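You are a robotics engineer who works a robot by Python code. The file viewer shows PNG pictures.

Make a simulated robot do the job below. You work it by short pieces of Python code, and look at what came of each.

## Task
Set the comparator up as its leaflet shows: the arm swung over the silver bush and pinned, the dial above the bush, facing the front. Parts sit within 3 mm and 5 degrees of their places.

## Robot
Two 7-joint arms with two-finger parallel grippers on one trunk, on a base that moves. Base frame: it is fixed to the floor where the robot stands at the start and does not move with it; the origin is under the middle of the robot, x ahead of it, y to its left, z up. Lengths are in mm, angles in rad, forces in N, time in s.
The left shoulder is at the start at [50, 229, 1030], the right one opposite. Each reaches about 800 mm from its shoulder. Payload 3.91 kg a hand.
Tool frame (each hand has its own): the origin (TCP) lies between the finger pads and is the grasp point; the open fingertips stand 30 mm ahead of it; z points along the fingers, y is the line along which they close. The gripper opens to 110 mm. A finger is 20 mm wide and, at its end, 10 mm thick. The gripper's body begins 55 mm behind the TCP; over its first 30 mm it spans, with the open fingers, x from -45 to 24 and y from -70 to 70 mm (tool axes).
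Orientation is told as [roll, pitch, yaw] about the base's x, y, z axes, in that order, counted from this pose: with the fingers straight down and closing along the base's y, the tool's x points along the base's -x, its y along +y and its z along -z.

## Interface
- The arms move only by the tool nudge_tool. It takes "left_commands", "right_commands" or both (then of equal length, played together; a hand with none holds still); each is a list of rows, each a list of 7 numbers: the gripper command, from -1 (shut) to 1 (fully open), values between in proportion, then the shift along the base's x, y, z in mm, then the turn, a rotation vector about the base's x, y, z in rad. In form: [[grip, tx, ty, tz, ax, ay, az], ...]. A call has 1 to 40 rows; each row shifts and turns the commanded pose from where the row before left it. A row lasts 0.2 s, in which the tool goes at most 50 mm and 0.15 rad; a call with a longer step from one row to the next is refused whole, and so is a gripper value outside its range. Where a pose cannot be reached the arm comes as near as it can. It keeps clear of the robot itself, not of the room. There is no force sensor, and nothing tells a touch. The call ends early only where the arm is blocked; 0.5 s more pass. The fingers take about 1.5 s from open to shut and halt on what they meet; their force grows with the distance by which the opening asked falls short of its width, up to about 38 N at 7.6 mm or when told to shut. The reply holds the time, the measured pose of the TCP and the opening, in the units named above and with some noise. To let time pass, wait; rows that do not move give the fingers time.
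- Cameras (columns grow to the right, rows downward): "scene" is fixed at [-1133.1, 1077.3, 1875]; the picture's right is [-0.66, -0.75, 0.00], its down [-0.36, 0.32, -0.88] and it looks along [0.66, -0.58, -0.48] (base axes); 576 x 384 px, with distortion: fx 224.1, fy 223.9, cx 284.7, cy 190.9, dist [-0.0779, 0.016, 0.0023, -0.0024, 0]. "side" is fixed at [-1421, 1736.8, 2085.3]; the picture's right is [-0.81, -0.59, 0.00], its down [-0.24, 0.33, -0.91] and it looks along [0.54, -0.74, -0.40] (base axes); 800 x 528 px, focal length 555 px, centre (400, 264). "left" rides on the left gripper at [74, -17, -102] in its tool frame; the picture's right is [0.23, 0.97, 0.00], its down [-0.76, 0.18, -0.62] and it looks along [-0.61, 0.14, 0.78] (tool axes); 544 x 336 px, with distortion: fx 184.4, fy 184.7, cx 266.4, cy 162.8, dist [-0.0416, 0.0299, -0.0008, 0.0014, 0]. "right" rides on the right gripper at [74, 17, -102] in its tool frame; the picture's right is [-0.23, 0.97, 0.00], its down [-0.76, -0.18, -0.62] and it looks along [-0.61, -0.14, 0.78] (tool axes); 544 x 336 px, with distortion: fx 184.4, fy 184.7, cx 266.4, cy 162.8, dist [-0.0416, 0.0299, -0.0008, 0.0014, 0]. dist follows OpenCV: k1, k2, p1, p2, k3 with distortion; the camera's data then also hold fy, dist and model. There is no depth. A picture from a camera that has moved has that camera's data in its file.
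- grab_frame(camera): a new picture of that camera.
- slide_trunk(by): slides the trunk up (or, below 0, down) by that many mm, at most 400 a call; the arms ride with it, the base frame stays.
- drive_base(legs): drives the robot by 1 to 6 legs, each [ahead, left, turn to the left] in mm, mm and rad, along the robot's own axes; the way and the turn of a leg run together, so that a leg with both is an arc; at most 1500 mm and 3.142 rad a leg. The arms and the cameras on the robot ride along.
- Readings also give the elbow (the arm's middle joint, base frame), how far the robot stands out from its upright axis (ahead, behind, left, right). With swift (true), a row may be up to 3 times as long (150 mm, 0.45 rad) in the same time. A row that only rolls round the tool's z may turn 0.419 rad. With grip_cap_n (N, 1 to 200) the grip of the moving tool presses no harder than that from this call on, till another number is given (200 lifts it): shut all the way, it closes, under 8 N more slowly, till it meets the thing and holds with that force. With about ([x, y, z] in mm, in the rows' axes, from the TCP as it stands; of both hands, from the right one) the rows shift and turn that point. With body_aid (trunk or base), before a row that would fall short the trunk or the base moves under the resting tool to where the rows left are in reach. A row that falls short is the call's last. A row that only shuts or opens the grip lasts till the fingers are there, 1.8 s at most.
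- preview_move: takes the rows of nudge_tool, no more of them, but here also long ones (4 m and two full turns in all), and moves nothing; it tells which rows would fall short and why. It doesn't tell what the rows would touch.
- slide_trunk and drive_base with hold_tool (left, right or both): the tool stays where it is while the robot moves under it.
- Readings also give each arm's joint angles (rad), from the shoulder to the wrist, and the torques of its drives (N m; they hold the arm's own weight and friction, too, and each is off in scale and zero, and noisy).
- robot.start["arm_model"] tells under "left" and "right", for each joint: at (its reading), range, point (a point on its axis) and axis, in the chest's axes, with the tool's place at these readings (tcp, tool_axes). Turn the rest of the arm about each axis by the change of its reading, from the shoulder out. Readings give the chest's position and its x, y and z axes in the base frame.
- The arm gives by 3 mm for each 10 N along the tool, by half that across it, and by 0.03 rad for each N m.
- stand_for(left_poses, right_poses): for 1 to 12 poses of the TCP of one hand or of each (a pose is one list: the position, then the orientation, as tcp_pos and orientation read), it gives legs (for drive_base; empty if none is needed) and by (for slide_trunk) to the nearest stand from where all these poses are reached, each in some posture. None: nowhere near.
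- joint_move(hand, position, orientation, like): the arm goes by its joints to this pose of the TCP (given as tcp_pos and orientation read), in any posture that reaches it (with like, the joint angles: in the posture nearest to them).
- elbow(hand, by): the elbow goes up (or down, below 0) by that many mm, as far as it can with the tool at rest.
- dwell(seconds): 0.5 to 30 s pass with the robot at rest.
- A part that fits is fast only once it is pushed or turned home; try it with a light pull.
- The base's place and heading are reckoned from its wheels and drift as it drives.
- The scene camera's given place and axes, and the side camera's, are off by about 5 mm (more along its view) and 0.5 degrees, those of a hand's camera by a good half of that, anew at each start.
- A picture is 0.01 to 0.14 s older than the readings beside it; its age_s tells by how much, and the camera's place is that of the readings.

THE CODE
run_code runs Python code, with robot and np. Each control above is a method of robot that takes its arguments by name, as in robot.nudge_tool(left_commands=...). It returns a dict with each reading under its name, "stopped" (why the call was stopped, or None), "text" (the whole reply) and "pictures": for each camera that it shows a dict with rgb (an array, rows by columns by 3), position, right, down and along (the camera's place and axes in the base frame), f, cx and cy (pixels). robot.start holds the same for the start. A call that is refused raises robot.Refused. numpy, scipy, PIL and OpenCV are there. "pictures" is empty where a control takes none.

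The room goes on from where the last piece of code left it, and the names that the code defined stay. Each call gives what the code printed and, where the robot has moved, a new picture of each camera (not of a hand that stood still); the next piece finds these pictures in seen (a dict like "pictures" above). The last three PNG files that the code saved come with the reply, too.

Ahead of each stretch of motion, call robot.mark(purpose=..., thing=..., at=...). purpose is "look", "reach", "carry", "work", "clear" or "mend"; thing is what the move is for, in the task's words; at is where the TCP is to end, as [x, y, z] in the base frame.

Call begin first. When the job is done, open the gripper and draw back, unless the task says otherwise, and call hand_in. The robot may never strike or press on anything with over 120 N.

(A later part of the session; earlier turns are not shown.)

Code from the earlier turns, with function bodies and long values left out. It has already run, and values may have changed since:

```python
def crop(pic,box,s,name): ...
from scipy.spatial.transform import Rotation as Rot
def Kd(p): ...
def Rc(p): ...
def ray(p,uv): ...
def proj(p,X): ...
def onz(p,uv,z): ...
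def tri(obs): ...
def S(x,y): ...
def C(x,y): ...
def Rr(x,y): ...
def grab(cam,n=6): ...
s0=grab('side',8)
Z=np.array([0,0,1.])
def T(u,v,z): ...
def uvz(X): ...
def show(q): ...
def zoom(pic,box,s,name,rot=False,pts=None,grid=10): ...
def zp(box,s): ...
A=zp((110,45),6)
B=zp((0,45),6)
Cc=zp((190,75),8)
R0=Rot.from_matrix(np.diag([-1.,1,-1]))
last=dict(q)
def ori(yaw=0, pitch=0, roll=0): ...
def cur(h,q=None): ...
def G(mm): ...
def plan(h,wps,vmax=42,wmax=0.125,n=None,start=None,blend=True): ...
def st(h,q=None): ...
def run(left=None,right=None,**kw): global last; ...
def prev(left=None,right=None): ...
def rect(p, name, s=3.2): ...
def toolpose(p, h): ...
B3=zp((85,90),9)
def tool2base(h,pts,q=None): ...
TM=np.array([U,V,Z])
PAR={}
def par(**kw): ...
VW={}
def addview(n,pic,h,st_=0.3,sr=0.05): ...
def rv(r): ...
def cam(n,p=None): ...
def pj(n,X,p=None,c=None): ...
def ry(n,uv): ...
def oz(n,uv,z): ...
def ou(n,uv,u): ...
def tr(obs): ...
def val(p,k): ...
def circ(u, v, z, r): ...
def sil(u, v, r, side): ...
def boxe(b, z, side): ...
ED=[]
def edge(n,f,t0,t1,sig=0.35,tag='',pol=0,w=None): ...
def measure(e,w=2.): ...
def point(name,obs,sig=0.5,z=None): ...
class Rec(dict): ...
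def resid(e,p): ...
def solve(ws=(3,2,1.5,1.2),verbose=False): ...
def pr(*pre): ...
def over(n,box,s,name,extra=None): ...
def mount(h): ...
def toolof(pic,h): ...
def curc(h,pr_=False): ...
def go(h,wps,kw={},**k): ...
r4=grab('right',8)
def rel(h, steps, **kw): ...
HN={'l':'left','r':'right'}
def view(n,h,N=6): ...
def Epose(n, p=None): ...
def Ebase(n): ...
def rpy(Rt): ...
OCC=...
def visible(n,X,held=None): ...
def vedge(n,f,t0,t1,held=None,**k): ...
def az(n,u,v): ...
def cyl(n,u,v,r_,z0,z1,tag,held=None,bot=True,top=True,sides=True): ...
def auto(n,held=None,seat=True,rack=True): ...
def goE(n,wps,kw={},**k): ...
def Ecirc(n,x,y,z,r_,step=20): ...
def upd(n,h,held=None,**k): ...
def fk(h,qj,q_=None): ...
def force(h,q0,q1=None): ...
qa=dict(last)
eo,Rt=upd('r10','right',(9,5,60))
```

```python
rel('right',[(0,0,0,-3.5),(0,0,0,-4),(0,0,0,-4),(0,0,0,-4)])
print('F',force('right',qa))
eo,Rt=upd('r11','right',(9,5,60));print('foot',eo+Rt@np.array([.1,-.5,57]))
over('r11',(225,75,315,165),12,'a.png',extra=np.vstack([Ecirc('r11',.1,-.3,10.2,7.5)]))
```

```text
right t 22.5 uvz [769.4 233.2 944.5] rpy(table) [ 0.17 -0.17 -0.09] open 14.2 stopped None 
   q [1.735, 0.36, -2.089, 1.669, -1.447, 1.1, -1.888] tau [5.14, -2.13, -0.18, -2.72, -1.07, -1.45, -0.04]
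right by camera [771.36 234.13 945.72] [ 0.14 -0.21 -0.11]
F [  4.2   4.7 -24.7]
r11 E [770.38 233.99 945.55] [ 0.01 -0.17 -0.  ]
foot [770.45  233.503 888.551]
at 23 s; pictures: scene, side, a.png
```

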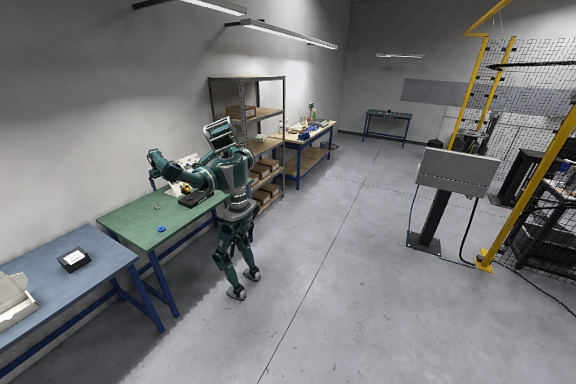

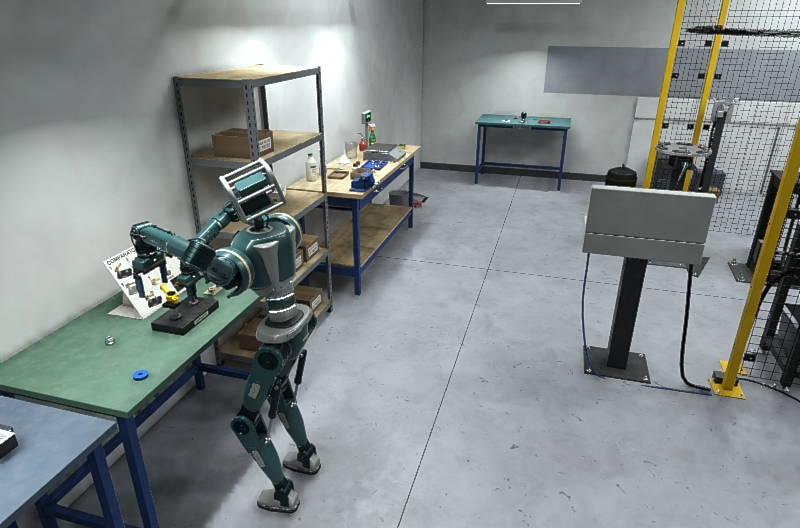

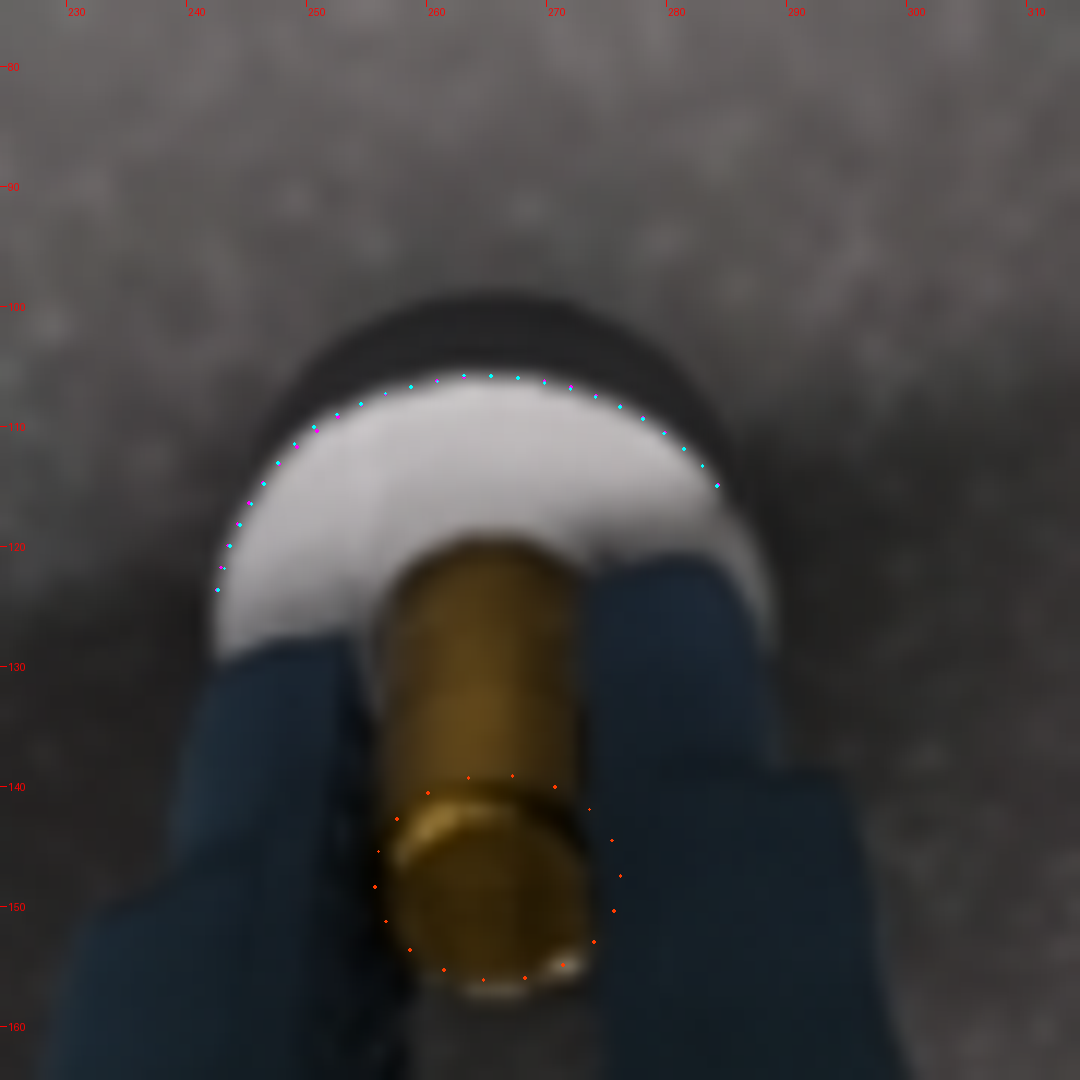

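```python
pr('tz','Bz','su','sv','sz','m')
print('blue',oz('l1',Cc(713,213),863),'silver',oz('l1',Cc(158,790),880),oz('l1',Cc(168,755),851))
for n,a,b in [('tail eye',(1240,318),(663,475)),('lock hole',(1286,387),(783,543)),('cap',(1177,447),(600,560)),('tip eye',(1019,705),(503,724))]:
    print(n,tr([('r1',A(*a)),('l1',B(*b))]))
# dial face: circle in an upright plane
def face(p,t,o=None):
    y=np.radians(p['fy']);nrm=np.array([-np.cos(y),-np.sin(y),0]);e=np.array([-np.sin(y),np.cos(y),0]);t=np.radians(t)
    return np.array([p['fu'],p['fv'],p['fz']])+nrm*p['fd']+p['fr']*(np.cos(t)[:,None]*e+np.sin(t)[:,None]*Z)
print(ou('r3',B3(400,645),803),ou('r3',B3(222,1008),813),ou('r4',(65,224),803))
zoom(r4,(0,130,180,320),6,'a.png')
def ori2(yaw,tilt): return ori(yaw)*Rot.from_rotvec([0,-np.radians(tilt),0])
rowsR=plan('right',[(T(770,233,1000),ori(),40),(T(800,80,1030),ori(-70,7),40),(T(812.5,0,1000),ori(-90,10),40)],start=Ebase('r11'))
rowsL=plan('left',[(T(661,727,950),ori(),80)])
print(len(rowsR),len(rowsL)); prev(left=rowsL); prev(right=rowsR)
```

```text
mlt0=0.30(1.35)  mlr0=-0.06(0.17)  mlt1=0.07(1.44)  mlr1=0.11(0.15)  mlt2=-0.69(1.84)  mlr2=-0.11(0.14)  mrt0=-0.22(1.35)  mrr0=0.08(0.08)  mrt1=0.07(1.34)  mrr1=0.06(0.08)  mrt2=-0.02(1.55)  mrr2=0.17(0.09)  tz=850.40(1.53)  Bz=888.17(1.47)  su=770.36(1.55)  sv=233.09(1.35)  sz=904.77(1.46)
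blue [659.097 725.814 863.   ] silver [941.205 565.589 880.   ] [947.595 563.247 851.   ]
tail eye (array([ 733.613,  388.592, 1003.715]), [array([0., 0.]), array([-0., -0.])])
lock hole (array([769.147, 406.652, 981.768]), [array([-0. , -0.1]), array([0. , 0.1])])
cap (array([ 768.187,  364.832, 1011.81 ]), [array([0., 0.]), array([-0., -0.])])
tip eye (array([ 868.14 ,  295.774, 1002.988]), [array([-0.1, -0.1]), array([0. , 0.1])])
[803.    -81.621 950.985] [813.    -81.232 988.498] [803.    -79.292 954.022]
16 10
every row is in reach
every row is in reach
at 23 s; pictures: scene, side, a.png
```

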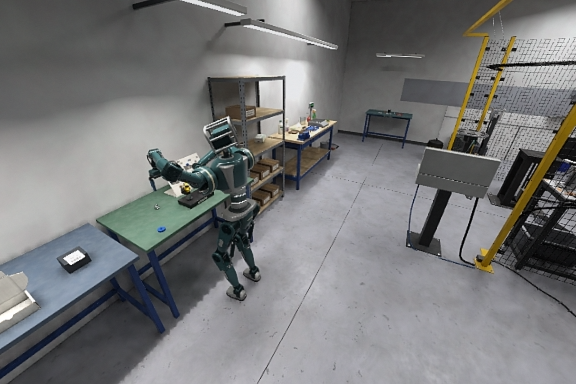

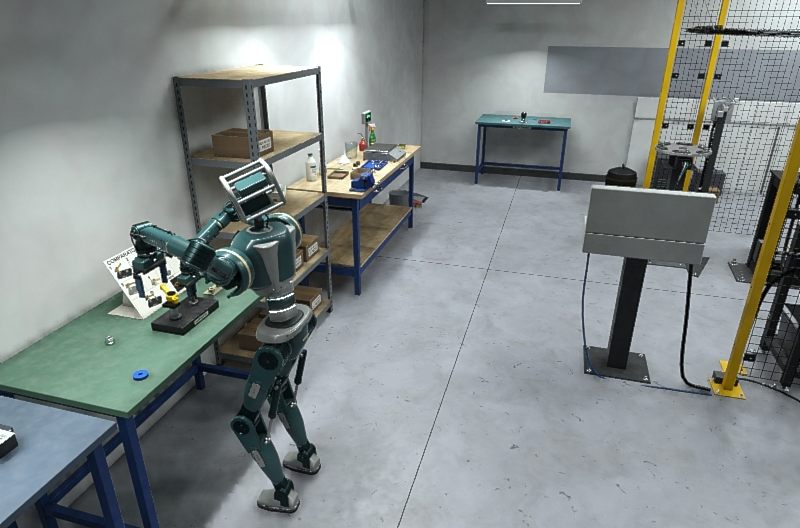

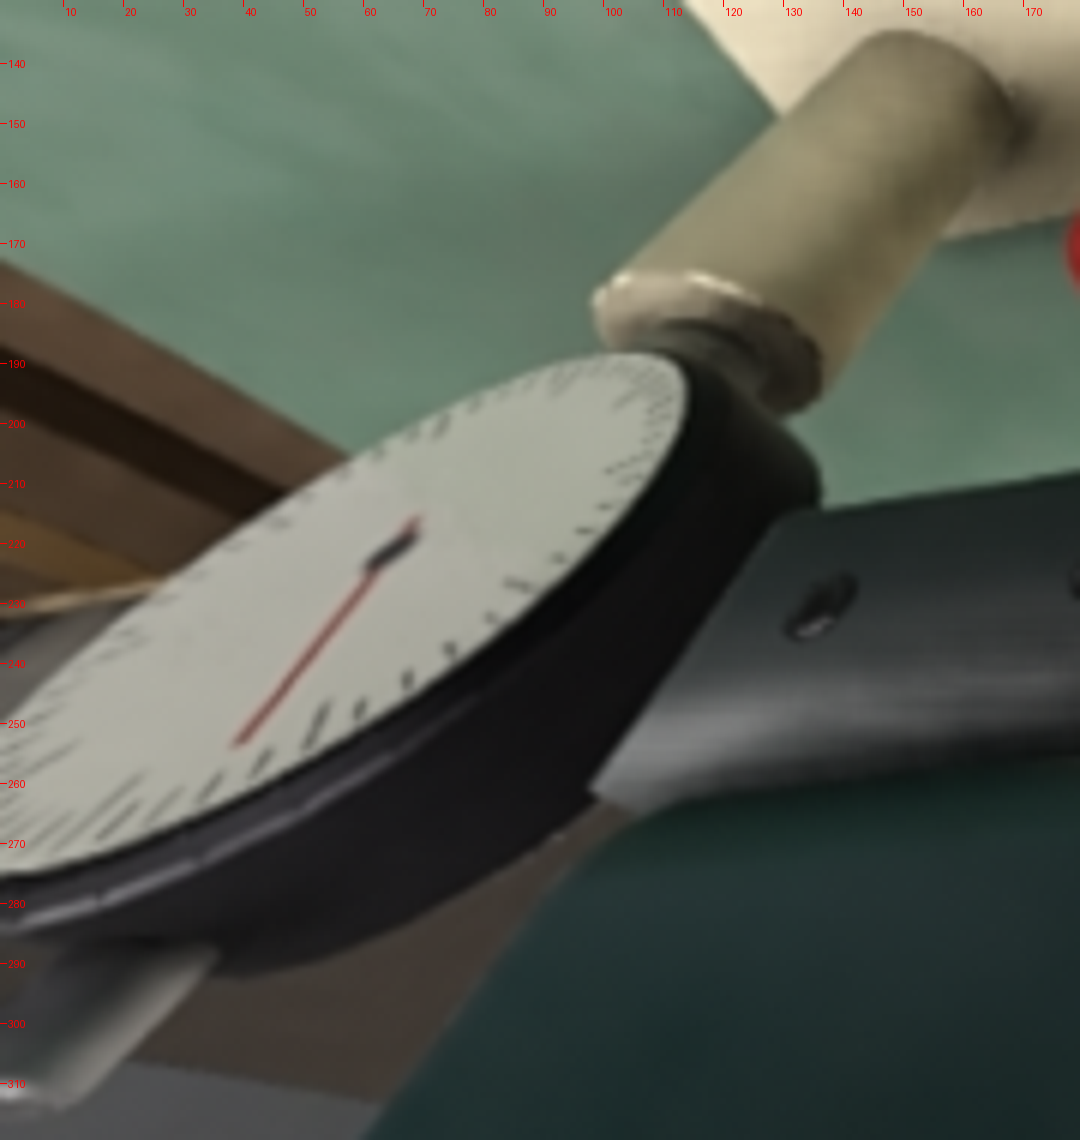

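```python
robot.mark(purpose='clear',thing='brass peg',at=list(T(770,233,1000)))
rel('right',[(0,0,0,5),(0,0,0,6),(36,0,0,0),(36,0,0,10),(36,0,0,22),(36,0,0,22)])
eo,Rt=upd('r12','right')
over('r12',(225,65,315,155),12,'a.png',extra=circ('su','sv',935.4,7.5)(PAR,np.arange(0,360,20)))
robot.mark(purpose='reach',thing='blue washer',at=list(T(659,726,883)))
rowsR=plan('right',[(T(795,90,1025),ori(-65),36),(T(812.5,-16,1000),ori(-90),36)],start=Ebase('r12'),wmax=.135)
rowsL=plan('left',[(T(659,726,945),ori(),78)],start=curc('left'),n=len(rowsR))
run(left=rowsL,right=rowsR)
l2=view('l2','left');r13=view('r13','right')
zoom(l2,(205,50,335,180),8,'b.png');zoom(r13,(205,70,335,200),8,'c.png')
```

```text
right t 24.6 uvz [770.7 232.4 999.3] rpy(table) [ 0.17 -0.11 -0.09] open 36.1 stopped None 
   q [1.847, 0.391, -2.046, 1.716, -1.354, 1.178, -1.908] tau [13.43, -1.22, 5.41, -2.14, 0.22, 0.1, -0.1]
right by camera [771.24 233.26 998.52] [ 0.13 -0.2   0.03]
r12 E [770.98 233.22 998.98] [-0.02 -0.22  0.04]
left t 27.8 uvz [658.9 725.9 943.5] rpy(table) [ 0.    0.17 -0.09] open 77.9 stopped None 
   q [-0.567, 1.773, 0.126, 2.004, 1.541, -1.091, 0.499] tau [8.69, 8.03, 3.82, 0.29, -0.08, -0.09, 0.04]
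right t 27.8 uvz [812.8 -15.2 998.8] rpy(table) [  0.17   0.17 -90.04] open 36.1 stopped None 
   q [1.883, 0.939, -2.142, 1.618, -1.393, 1.248, -0.962] tau [12.91, -3.16, 5.41, -1.34, 0.09, -0.03, -0.05]
at 28 s; pictures: scene, right, left, side, a.png, b.png, c.png
```

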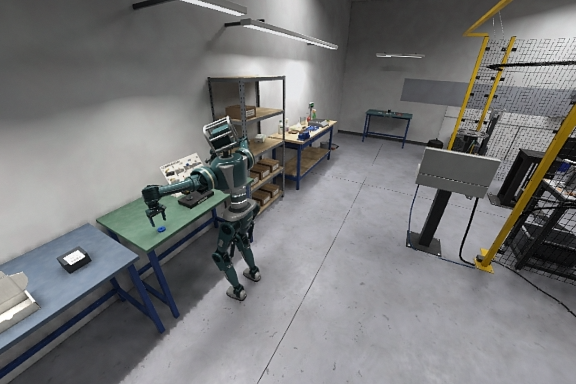

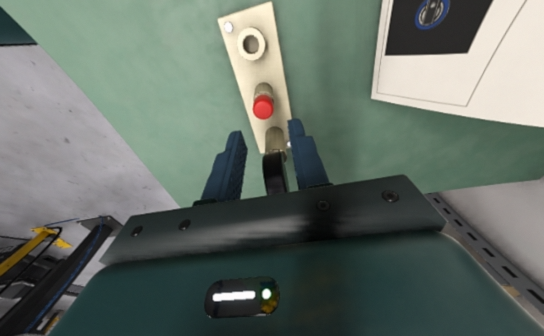

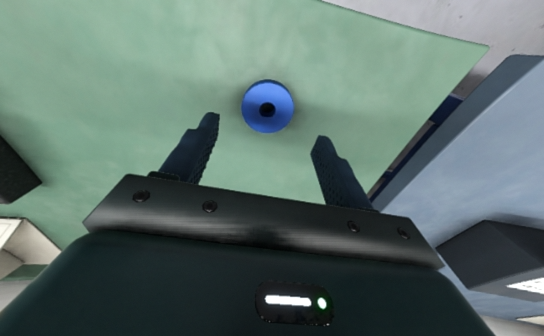

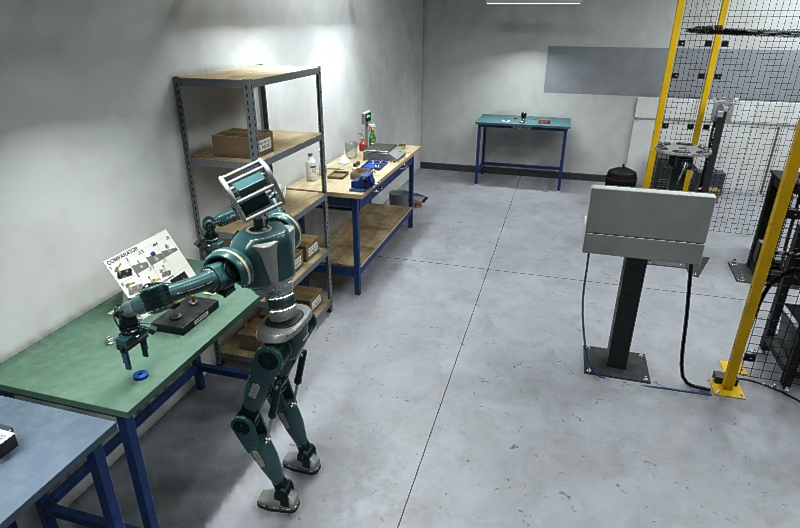

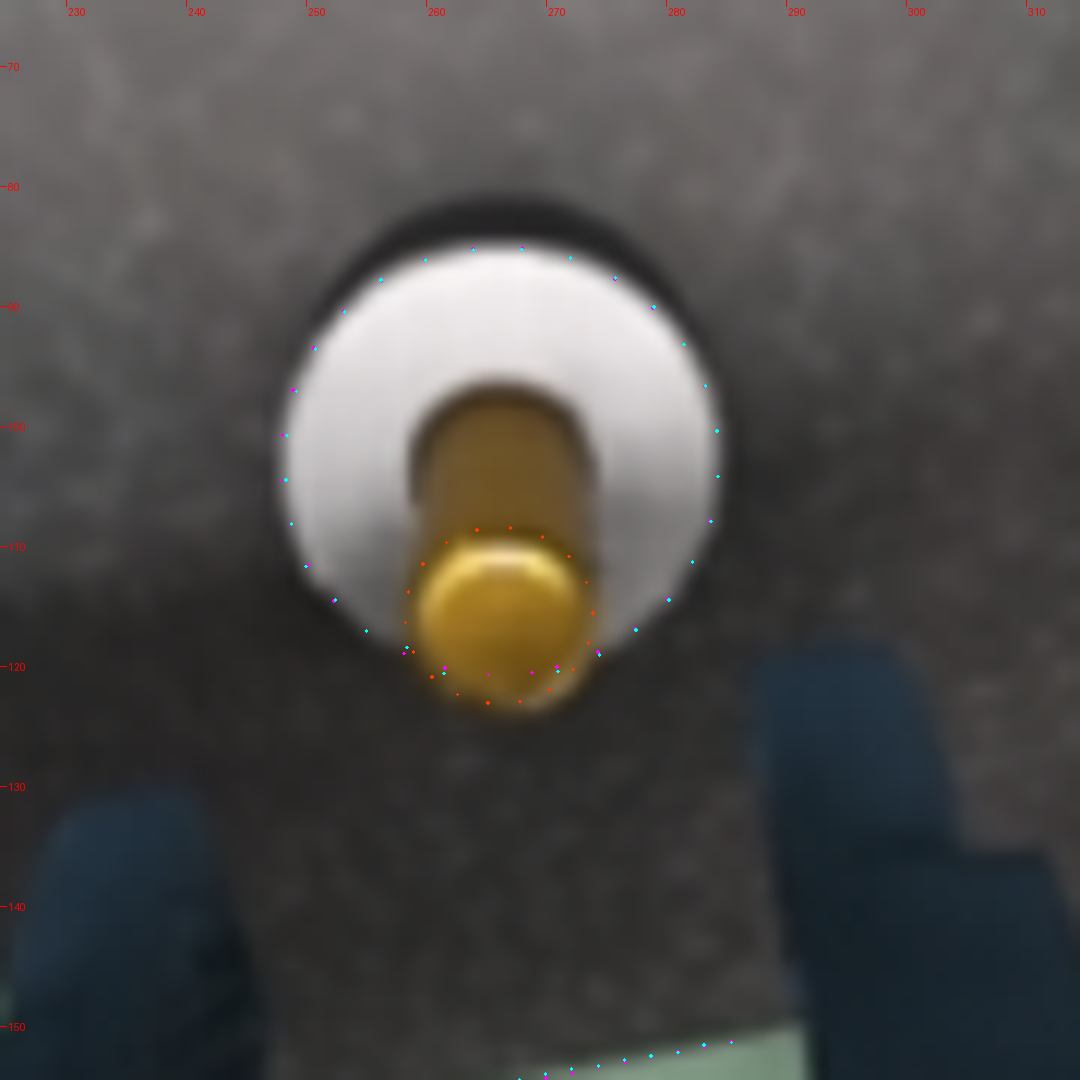

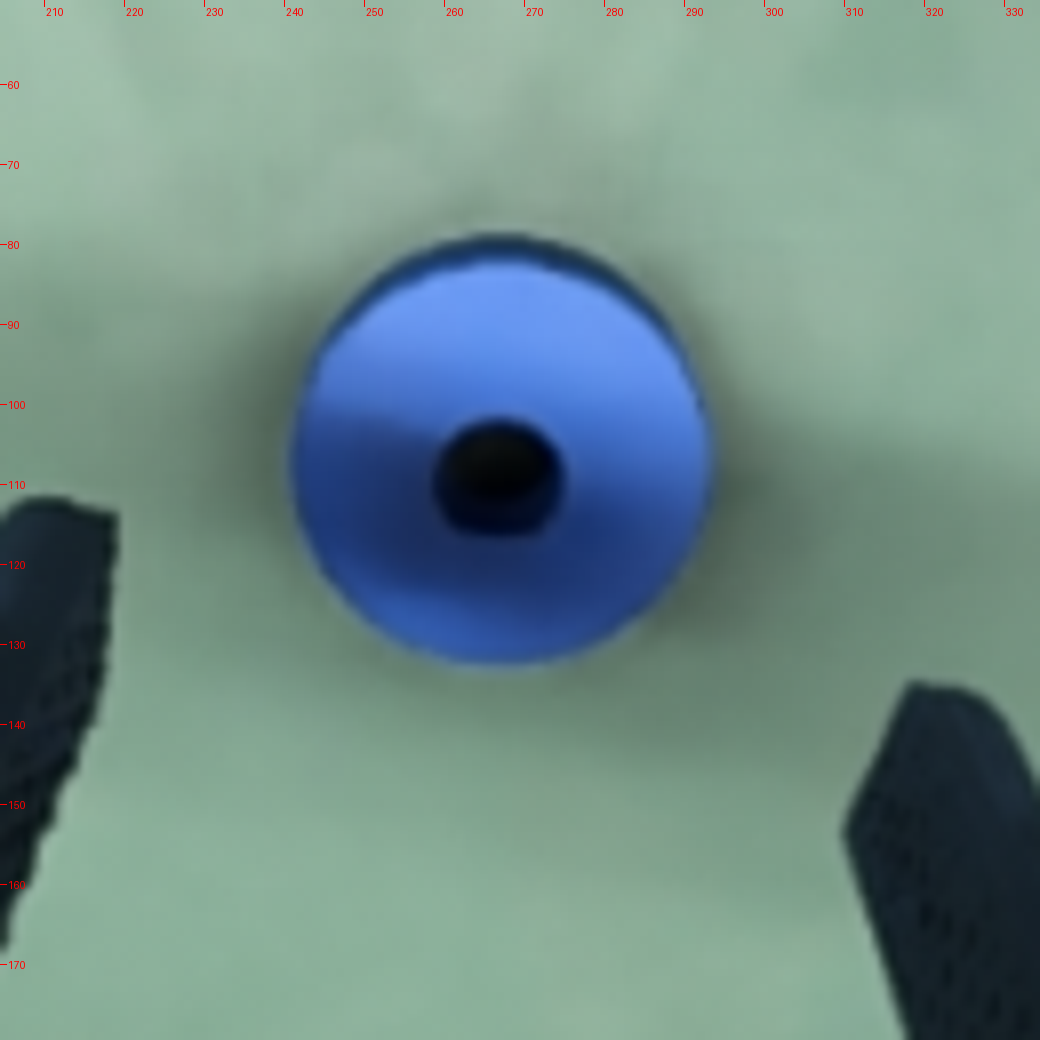

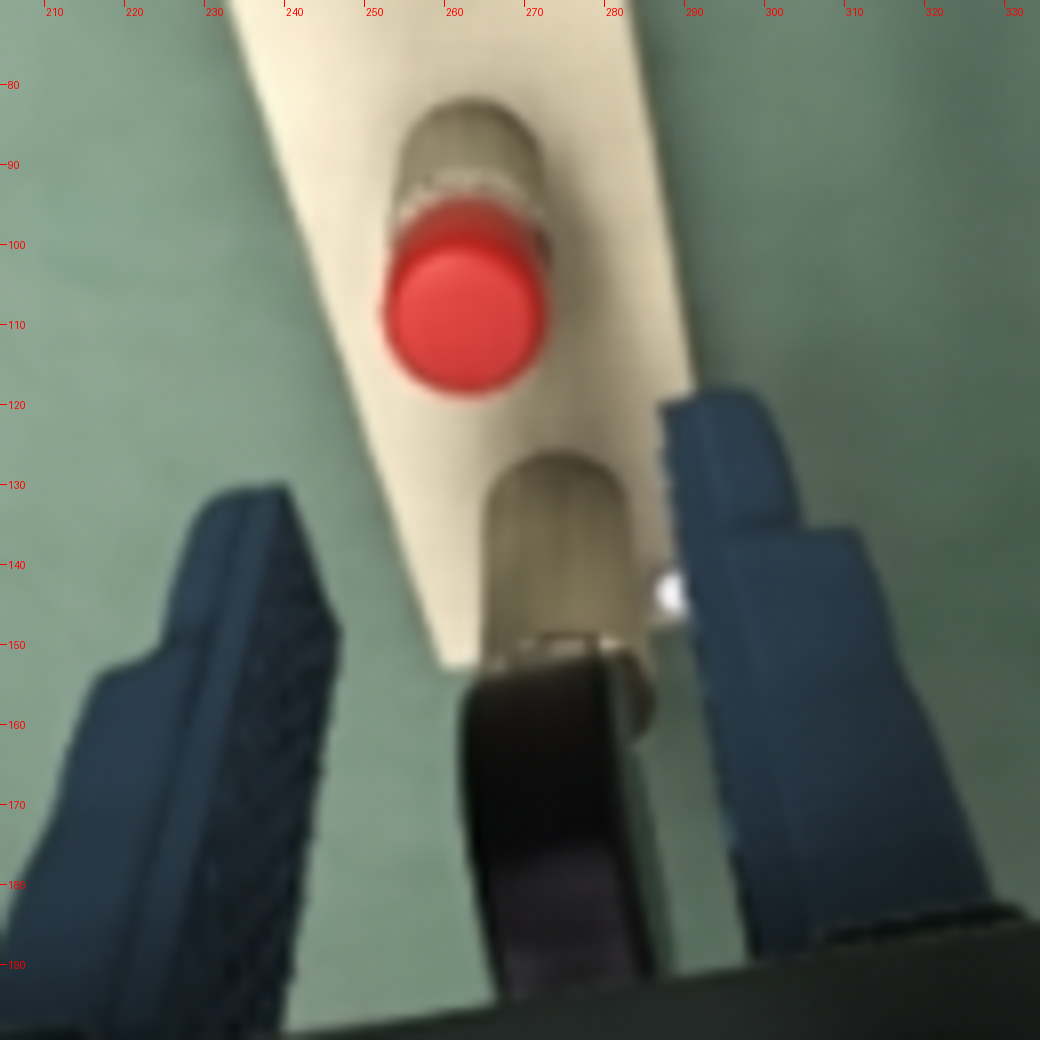

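```python
OCC['peg']=('c','su','sv',7.6,'sz',936.5)
ED[:]=[e for e in ED if not(e['n']=='r12' and e['tag']=='seatR')]
vedge('r12',circ('su','sv','sz','sR'),20,330,tag='seatR')
auto('r13');cyl('r13','k2u','k2v','nr',897,'nz','pin',bot=False,sides=False)
par(wu=659,wv=725.8,wz=862,wR=26.5,wr=8.2)
for n in ('l1','l2'):
    a=az(n,'wu','wv');edge(n,circ('wu','wv','tz','wR'),a-55,a+55,tag='wbot');edge(n,circ('wu','wv','wz','wR'),a+90,a+270,tag='wtop')
    if n=='l2': edge(n,circ('wu','wv','wz','wR'),a-45,a+45,tag='wtop',w=1.5);edge(n,circ('wu','wv','wz','wr'),0,350,tag='whole')
print(oz('l2',(489,45),850.4),oz('l1',(359,81),850.4),oz('l2',(318,0),850.4),oz('r1',(16,69),850.4))
par(Tu=(950,1e-2),Tv=(350,30),Ty=(0.3,2),Ta=379,Tb=(640,50))
solve(ws=(3,2,1.5));pr('m');pr('tz','w','k2','k3','n','l2','r13','su','sv','sz')
over('l2',(225,65,315,155),12,'a.png');over('r13',(205,0,335,200),6,'b.png');zoom(l2,(300,0,544,240),5,'c.png')
```

```text
[564.731 907.811 850.4  ] [565.805 909.022 850.4  ] [566.444 747.108 850.4  ] [ 576.172 -281.385  850.4  ]
mlt0=0.74(1.10)  mlr0=-0.17(0.15)  mlt1=-0.28(1.30)  mlr1=0.19(0.14)  mlt2=0.10(1.55)  mlr2=-0.07(0.13)  mrt0=0.27(0.54)  mrr0=0.08(0.07)  mrt1=-0.96(0.90)  mrr1=0.07(0.07)  mrt2=-1.96(1.11)  mrr2=0.15(0.09)
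tz=851.69(1.42)  su=768.45(0.58)  sv=233.94(0.55)  sz=905.73(1.37)  k2u=810.47(0.57)  k2v=-14.44(0.57)  k2R=11.84(0.04)  k2z=893.00(30.00)  nz=917.71(1.38)  nr=10.29(0.11)  k3u=810.96(0.63)  k3v=-79.54(0.64)  k3R=13.88(0.05)  k3z=925.00(30.00)  l2_t0=-0.15(0.54)  l2_r0=0.00(0.10)  l2_t1=-0.03(0.55)  l2_r1=0.01(0.10)  l2_t2=0.40(0.59)  l2_r2=0.00(0.10)  r13_t0=0.17(0.58)  r13_r0=0.02(0.09)  r13_t1=0.35(0.52)  r13_r1=0.02(0.09)  r13_t2=-0.54(0.48)  r13_r2=0.07(0.08)  wu=659.41(1.31)  wv=726.23(1.22)  wz=865.09(1.61)  wR=26.59(0.28)  wr=8.17(0.18)
at 28 s; pictures: a.png, b.png, c.png
```

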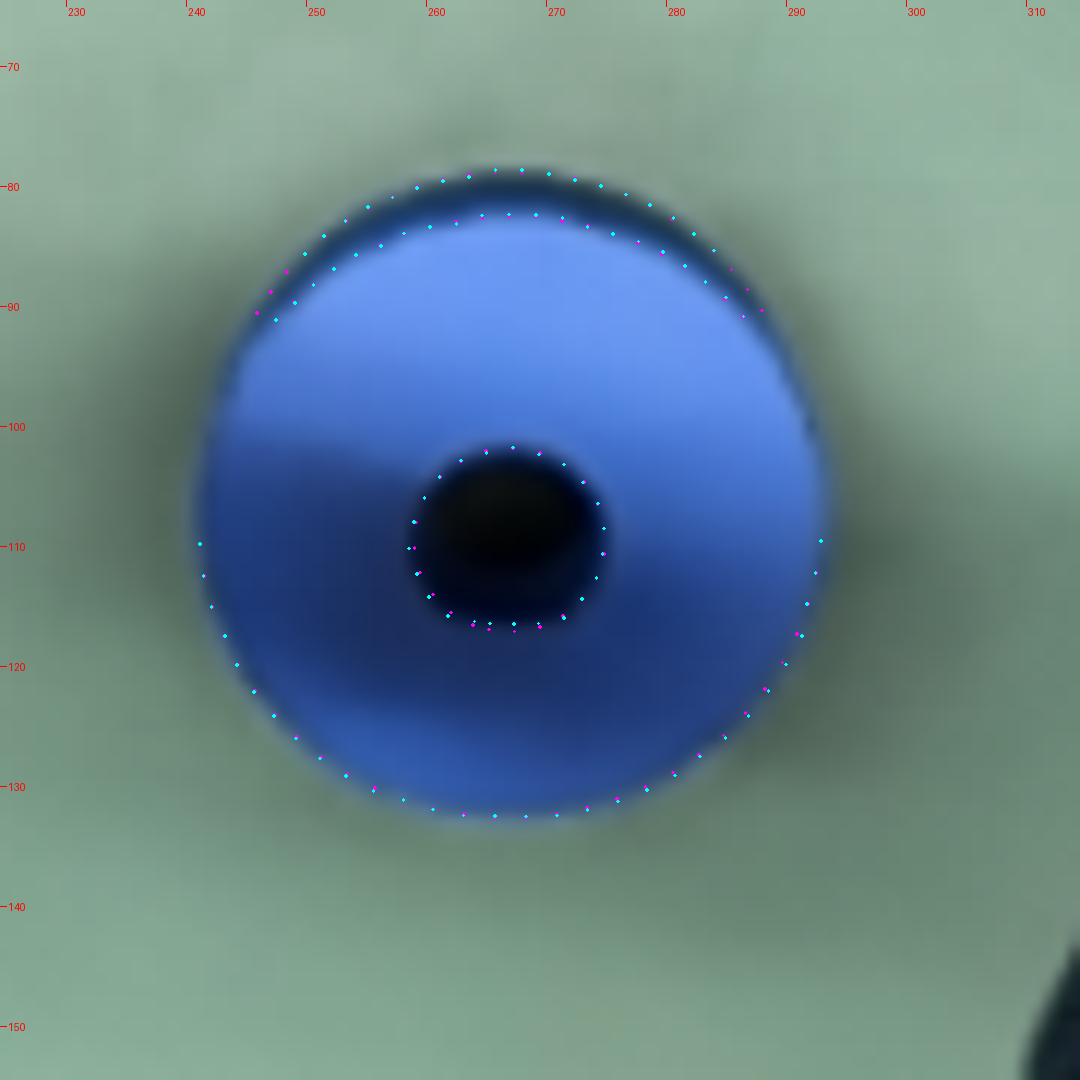

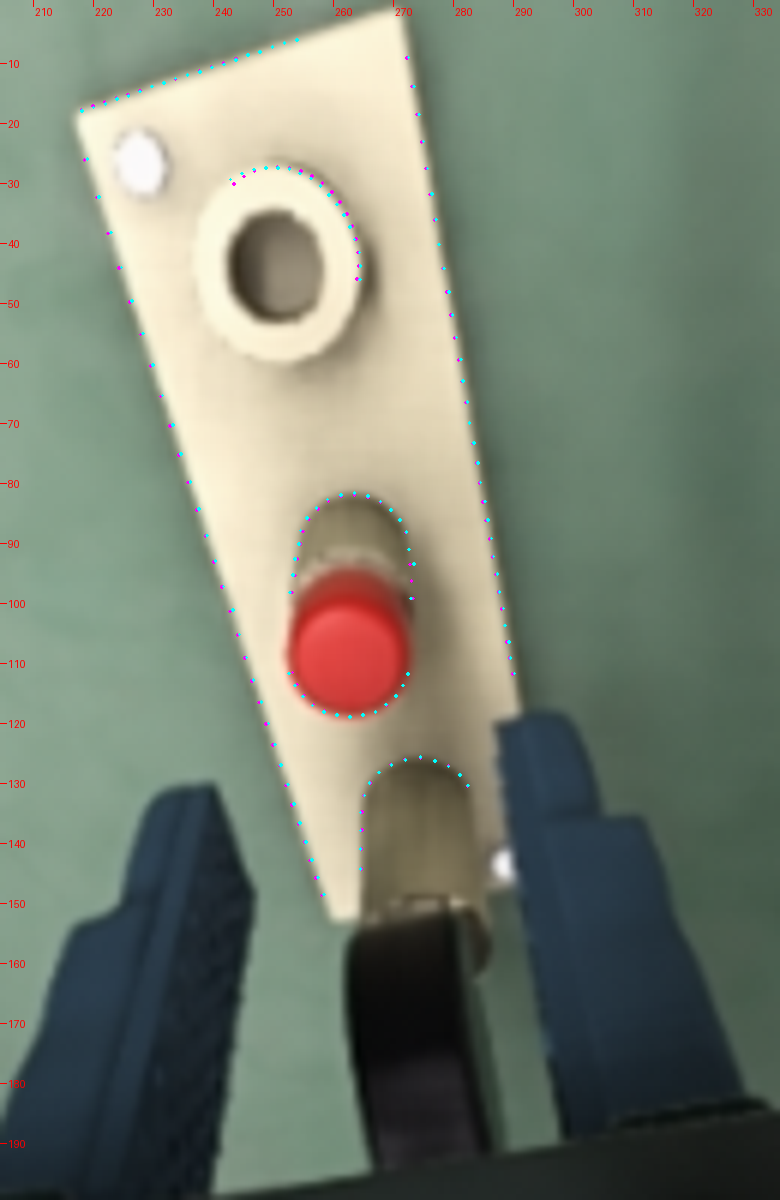

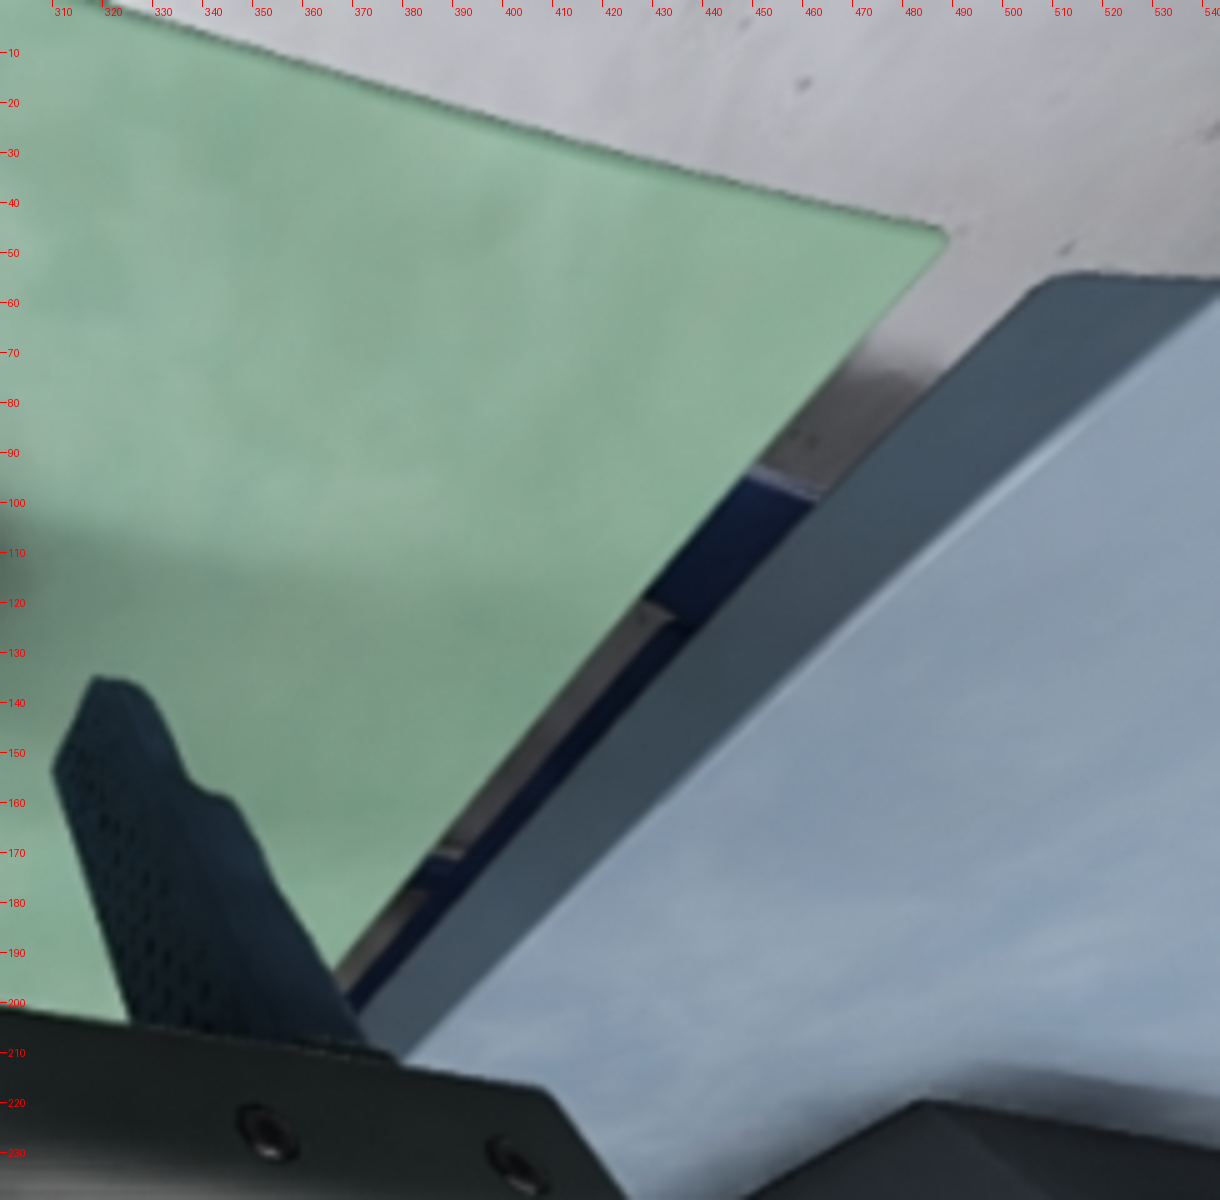

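```python
ED[:]=[e for e in ED if not(e['n']=='r13' and e['tag']=='k1bot')]
edge('r13',circ('k1u','k1v','k1z','k1R'),180,360,tag='k1top')
par(Tu=(950,1e-2),Tv=(313.5,30),Ty=(0.5,2),Ta=379,Tb=(597,50))
for n in ('l1','l2'): vedge(n,boxe('T','tz','L'),-.98,.6,tag='TL',sig=.6)
vedge('l2',boxe('T','tz','F'),0,.98,tag='TF',sig=.8)
solve(ws=(4,2,1.5));pr('m');pr('tz','w','k2','k3','n','T','su','sv','sz')
def Tpose(n):
    p=dict(PAR)
    for k in p:
        if k[:2] in('ml','mr'): p[k]=0
    return Epose(n,p)
def Tbase(n):
    o,Rt=Tpose(n);return TM.T@o,Rot.from_matrix(TM.T@Rt)*R0.inv()
def goT(n,wps,kw={},**k):
    h=HN[VW[n]['h']];rows=plan(h,wps,start=Tbase(n),**k);return run(**{h:rows},**kw)
print(Tpose('l2')[0],rpy(Tpose('l2')[1]),Epose('l2')[0])
goT('l2',[(T(PAR['wu'],PAR['wv'],PAR['tz']+32.5),ori(),70)],vmax=18)
l3=view('l3','left')
a=az('l3','wu','wv');vedge('l3',circ('wu','wv','tz','wR'),a-60,a+60,tag='wbot');vedge('l3',circ('wu','wv','wz','wR'),a+90,a+270,tag='wtop');edge('l3',circ('wu','wv','wz','wr'),0,350,tag='whole');edge('l3',circ('wu','wv','wz','wR'),a-45,a+45,tag='wtop',w=2)
vedge('l3',boxe('T','tz','L'),-.98,.6,tag='TL',sig=.6);vedge('l3',boxe('T','tz','F'),0,.98,tag='TF',sig=.8)
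solve(ws=(3,2,1.5));pr('tz','w');eo,Rt=Epose('l3');print(eo,rpy(Rt),Tpose('l3')[0])
over('l3',(195,80,345,200),8,'a.png')
```

```text
Traceback (most recent call last):
  File "code28", line 5, in <module>
    for n in ('l1','l2'): vedge(n,boxe('T','tz','L'),-.98,.6,tag='TL',sig=.6)
                          ~~~~~^^^^^^^^^^^^^^^^^^^^^^^^^^^^^^^^^^^^^^^^^^^^^^
  File "code18", line 30, in vedge
    t=np.linspace(t0,t1,120);ok=visible(n,f(PAR,t,cam(n)[0]),held)
                                ~~~~~~~^^^^^^^^^^^^^^^^^^^^^^^^^^^
  File "code18", line 23, in visible
    eo,Rt=Epose(n);t=(Q-eo)@Rt;w=VW[n]['open']/2;ay=abs(t[...,1])
                                 ~~~~~^^^^^^^^
KeyError: 'open'
at 28 s; pictures: none, as the robot has not moved
```

```python
for n,w in (('l1',110),('r1',110),('r2',110),('r3',43.6),('r4',34.2)): VW[n]['open']=w
for n in ('l1','l2'): vedge(n,boxe('T','tz','L'),-.98,.6,tag='TL',sig=.6)
vedge('l2',boxe('T','tz','F'),0,.98,tag='TF',sig=.8)
solve(ws=(4,2,1.5));pr('m');pr('tz','w','k2','k3','n','T','su','sv','sz')
def Tpose(n):
    p=dict(PAR)
    for k in p:
        if k[:2] in('ml','mr'): p[k]=0
    return Epose(n,p)
def Tbase(n):
    o,Rt=Tpose(n);return TM.T@o,Rot.from_matrix(TM.T@Rt)*R0.inv()
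def goT(n,wps,kw={},**k):
    h=HN[VW[n]['h']];rows=plan(h,wps,start=Tbase(n),**k);return run(**{h:rows},**kw)
print(Tpose('l2')[0],rpy(Tpose('l2')[1]),Epose('l2')[0])
assert abs(PAR['tz']-851.5)<1.6 and abs(PAR['wu']-659.4)<2.5
goT('l2',[(T(PAR['wu'],PAR['wv'],PAR['tz']+32.5),ori(),70)],vmax=18)
l3=view('l3','left')
a=az('l3','wu','wv');vedge('l3',circ('wu','wv','tz','wR'),a-60,a+60,tag='wbot');vedge('l3',circ('wu','wv','wz','wR'),a+90,a+270,tag='wtop');edge('l3',circ('wu','wv','wz','wr'),0,350,tag='whole');edge('l3',circ('wu','wv','wz','wR'),a-45,a+45,tag='wtop',w=2)
vedge('l3',boxe('T','tz','L'),-.98,.6,tag='TL',sig=.6);vedge('l3',boxe('T','tz','F'),0,.98,tag='TF',sig=.8)
solve(ws=(3,2,1.5));pr('tz','w');eo,Rt=Epose('l3');print(eo,rpy(Rt),Tpose('l3')[0])
over('l3',(195,80,345,200),8,'a.png')
```

```text
mlt0=0.83(1.09)  mlr0=-0.15(0.15)  mlt1=-0.78(1.28)  mlr1=0.26(0.12)  mlt2=0.85(1.44)  mlr2=-0.06(0.13)  mrt0=0.22(0.54)  mrr0=0.08(0.07)  mrt1=-0.57(0.89)  mrr1=0.08(0.07)  mrt2=-2.32(1.08)  mrr2=0.15(0.09)
tz=852.38(1.37)  su=768.51(0.58)  sv=233.83(0.55)  sz=906.30(1.34)  k2u=810.44(0.57)  k2v=-14.42(0.57)  k2R=11.83(0.04)  k2z=893.00(30.00)  nz=918.40(1.34)  nr=10.26(0.11)  k3u=810.93(0.62)  k3v=-79.49(0.63)  k3R=13.87(0.05)  k3z=925.00(30.00)  wu=663.99(1.30)  wv=727.19(1.07)  wz=852.60(1.63)  wR=28.23(0.26)  wr=8.68(0.18)  Tu=950.00(0.01)  Tv=312.86(25.73)  Ty=0.31(0.23)  Ta=381.41(2.09)  Tb=595.23(25.77)
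[660.654 725.793 944.859] [ 0.016  0.028 -0.157] [660.258 725.968 943.518]
Traceback (most recent call last):
  File "code29", line 16, in <module>
    assert abs(PAR['tz']-851.5)<1.6 and abs(PAR['wu']-659.4)<2.5
           ^^^^^^^^^^^^^^^^^^^^^^^^^^^^^^^^^^^^^^^^^^^^^^^^^^^^^
AssertionError
at 28 s; pictures: none, as the robot has not moved
```

```python
PAR.update(wu=659.6,wv=726.2,wz=865.6,wR=26.6,wr=8.2)
_solve=solve
def solve(ws=(3,1.5,1.2),**k):
    _solve(ws,**k)
    for e in ED: e['w']=1.2
for e in ED: e['w']=1.5 if e['tag'].startswith('w') else 1.2
solve((1.5,1.5,1.2));pr('m');pr('tz','w','T')
print(Tpose('l2')[0],Epose('l2')[0])
assert abs(PAR['tz']-852)<1.6 and abs(PAR['wu']-659.4)<2.5 and PAR['wz']-PAR['tz']>11
goT('l2',[(T(PAR['wu'],PAR['wv'],PAR['tz']+32.5),ori(),70)],vmax=18)
l3=view('l3','left')
a=az('l3','wu','wv');vedge('l3',circ('wu','wv','tz','wR'),a-60,a+60,tag='wbot');vedge('l3',circ('wu','wv','wz','wR'),a+90,a+270,tag='wtop');edge('l3',circ('wu','wv','wz','wr'),0,350,tag='whole');edge('l3',circ('wu','wv','wz','wR'),a-45,a+45,tag='wtop',w=2)
vedge('l3',boxe('T','tz','L'),-.98,.6,tag='TL',sig=.6);vedge('l3',boxe('T','tz','F'),0,.98,tag='TF',sig=.8)
solve(ws=(2.5,2,1.5));pr('tz','w');eo,Rt=Epose('l3');print(eo,rpy(Rt),Tpose('l3')[0])
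over('l3',(195,80,345,200),8,'a.png')
```

```text
mlt0=0.64(1.09)  mlr0=-0.14(0.15)  mlt1=-0.57(1.28)  mlr1=0.21(0.12)  mlt2=-0.16(1.47)  mlr2=-0.08(0.13)  mrt0=0.27(0.54)  mrr0=0.08(0.07)  mrt1=-0.87(0.89)  mrr1=0.08(0.07)  mrt2=-1.94(1.09)  mrr2=0.15(0.09)
tz=851.72(1.37)  wu=659.02(1.29)  wv=725.82(1.06)  wz=865.19(1.59)  wR=26.61(0.25)  wr=8.17(0.17)  Tu=950.00(0.01)  Tv=313.28(25.73)  Ty=0.32(0.23)  Ta=381.89(2.13)  Tb=596.47(25.77)
[660.665 725.584 945.009] [659.849 725.589 944.601]
left t 29.6 uvz [657.7 725.5 882.2] rpy(table) [0.06 0.17 0.25] open 69.9 stopped None 
   q [-0.925, 1.904, 0.229, 1.925, 1.517, -0.831, 0.564] tau [9.95, 5.38, 3.36, 0.11, -0.02, -0.06, -0.03]
tz=851.56(1.33)  wu=658.82(1.25)  wv=725.82(1.00)  wz=865.17(1.50)  wR=26.75(0.22)  wr=8.24(0.16)
[657.414 724.788 884.042] [-0.002  0.311 -0.068] [658.691 724.829 884.019]
at 30 s; pictures: scene, left, side, a.png
```

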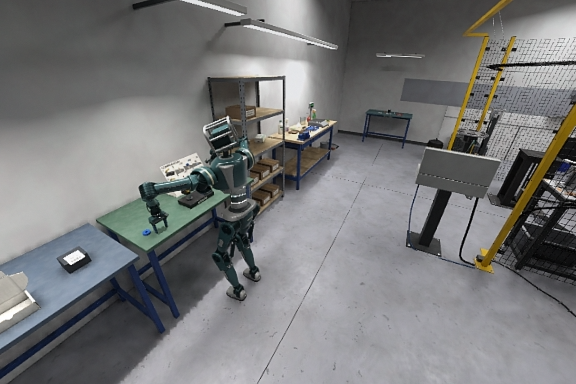

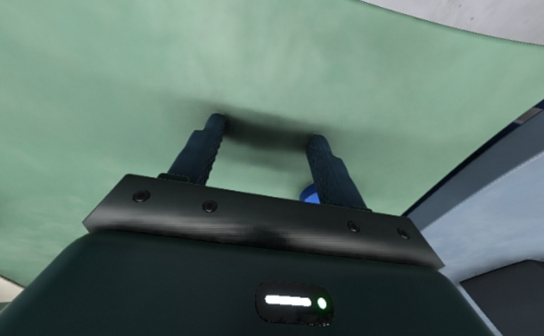

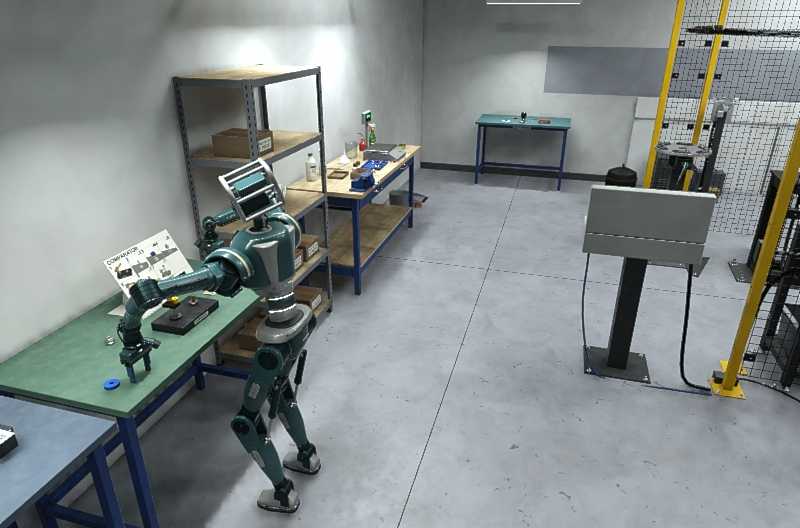

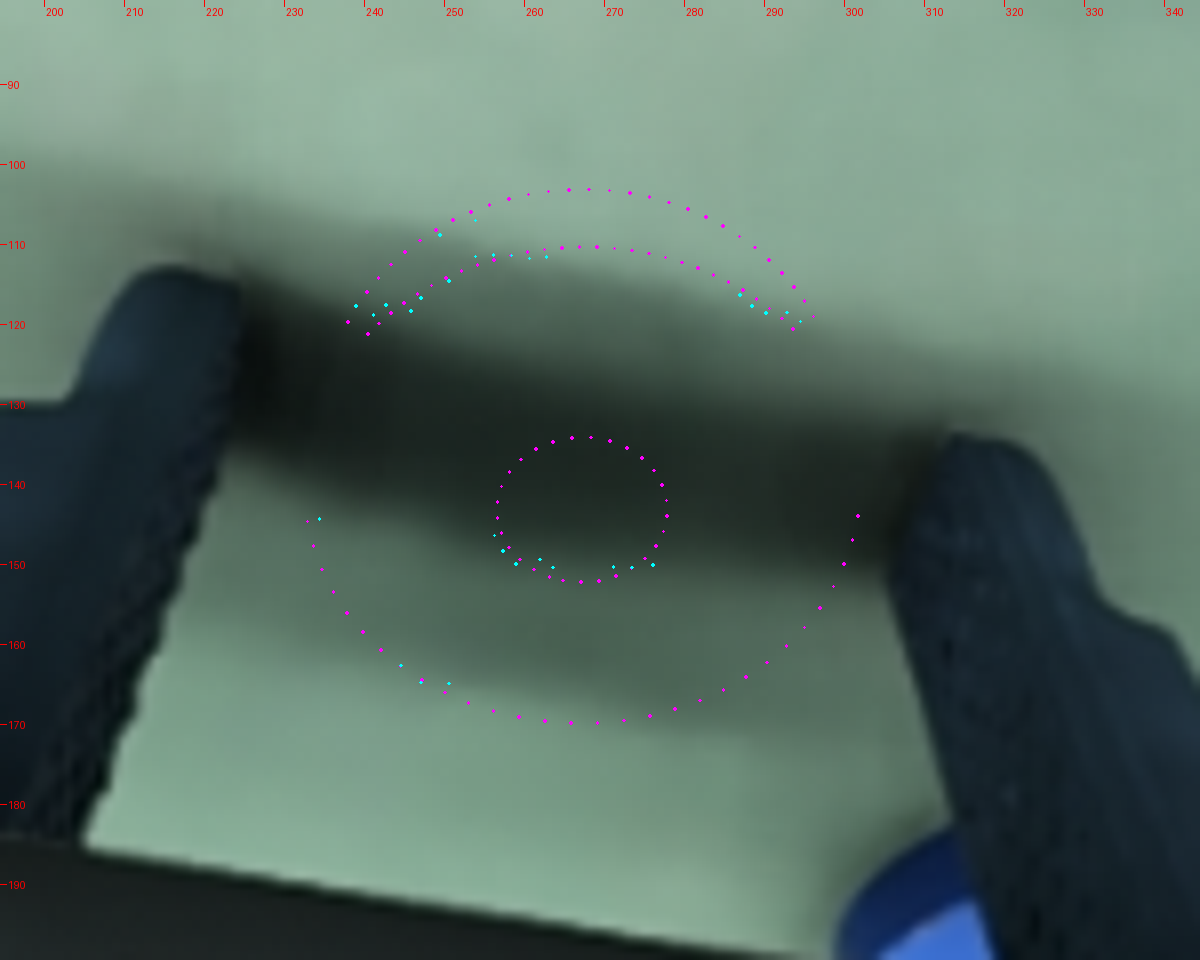

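```python
print(last['text'])
ED[:]=[e for e in ED if not(e['n']=='l3' and e['tag'].startswith('w'))]
solve((1.5,1.2));pr('tz','w');print(Tpose('l3')[0],rpy(Tpose('l3')[1]))
qA=np.array([-0.567,1.773,0.126,2.004,1.541,-1.091,0.499]);qB=np.array(last['left_joint angles'])
for f in np.linspace(0,1,6):
    tcp,Rt,ax,pt=fk('left',qA+(qB-qA)*f);print(round(f,1),uvz(tcp),rpy(TM@Rt),'elbow',uvz(pt[3]))
s1=grab('side',8);c1=grab('scene',8)
zoom(s1,(80,300,180,410),9,'a.png');zoom(s0,(80,300,180,410),9,'b.png');zoom(l3,(270,150,350,220),12,'c.png')
```

```text
time: 29.6
left_tcp_pos: [373.1, 905.4, 882.2]
left_orientation: [0.001, 0.003, 0.35]
left_opening: 69.9
left_joint angles: [-0.925, 1.904, 0.229, 1.925, 1.517, -0.831, 0.564]
left_joint torques: [9.95, 5.38, 3.36, 0.11, -0.02, -0.06, -0.03]
left_elbow: [153.5, 931.4, 1277.6]
right_tcp_pos: [769.6, 260.9, 998.6]
right_orientation: [0.005, 0.002, -1.224]
right_opening: 36.1
right_joint angles: [1.885, 0.939, -2.143, 1.62, -1.395, 1.246, -0.962]
right_joint torques: [12.54, -3.13, 5.78, -1.68, 0.16, 0.05, -0.06]
right_elbow: [589.5, 36.3, 1278.4]
left joints allow a turn about the tool's z of: [3.491, -2.443]
trunk travel left (down, up): [-449.0, 54.0]
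robot x, y, heading: [197.8, 393.9, 0.353]
stands out: [544.0, 295.0, 589.0, 541.0]
chest position: [199.5, 392.8, 1229.1]
chest axes: [[0.9373, 0.3485, 0.0], [-0.3485, 0.9373, 0.0], [-0.0001, 0.0, 1.0]]
tz=851.47(1.34)  wu=658.77(1.25)  wv=725.92(1.04)  wz=864.97(1.57)  wR=26.80(0.24)  wr=8.22(0.17)
[658.783 724.723 884.138] [0.078 0.251 0.166]
0.0 [659.95  724.931 944.352] [-0.029 -0.073 -0.109] elbow [ 416.732  835.234 1273.036]
0.2 [660.169 726.49  932.914] [ 0.202 -0.026  0.23 ] elbow [ 424.675  833.425 1275.95 ]
0.4 [660.159 727.255 921.124] [0.343 0.016 0.424] elbow [ 433.234  831.395 1277.884]
0.6 [659.852 727.161 908.947] [0.378 0.061 0.487] elbow [ 442.299  829.144 1278.765]
0.8 [659.169 726.152 896.353] [0.29  0.116 0.431] elbow [ 451.754  826.674 1278.534]
1.0 [658.021 724.177 883.327] [0.065 0.184 0.272] elbow [ 461.477  823.984 1277.142]
at 30 s; pictures: a.png, b.png, c.png
```

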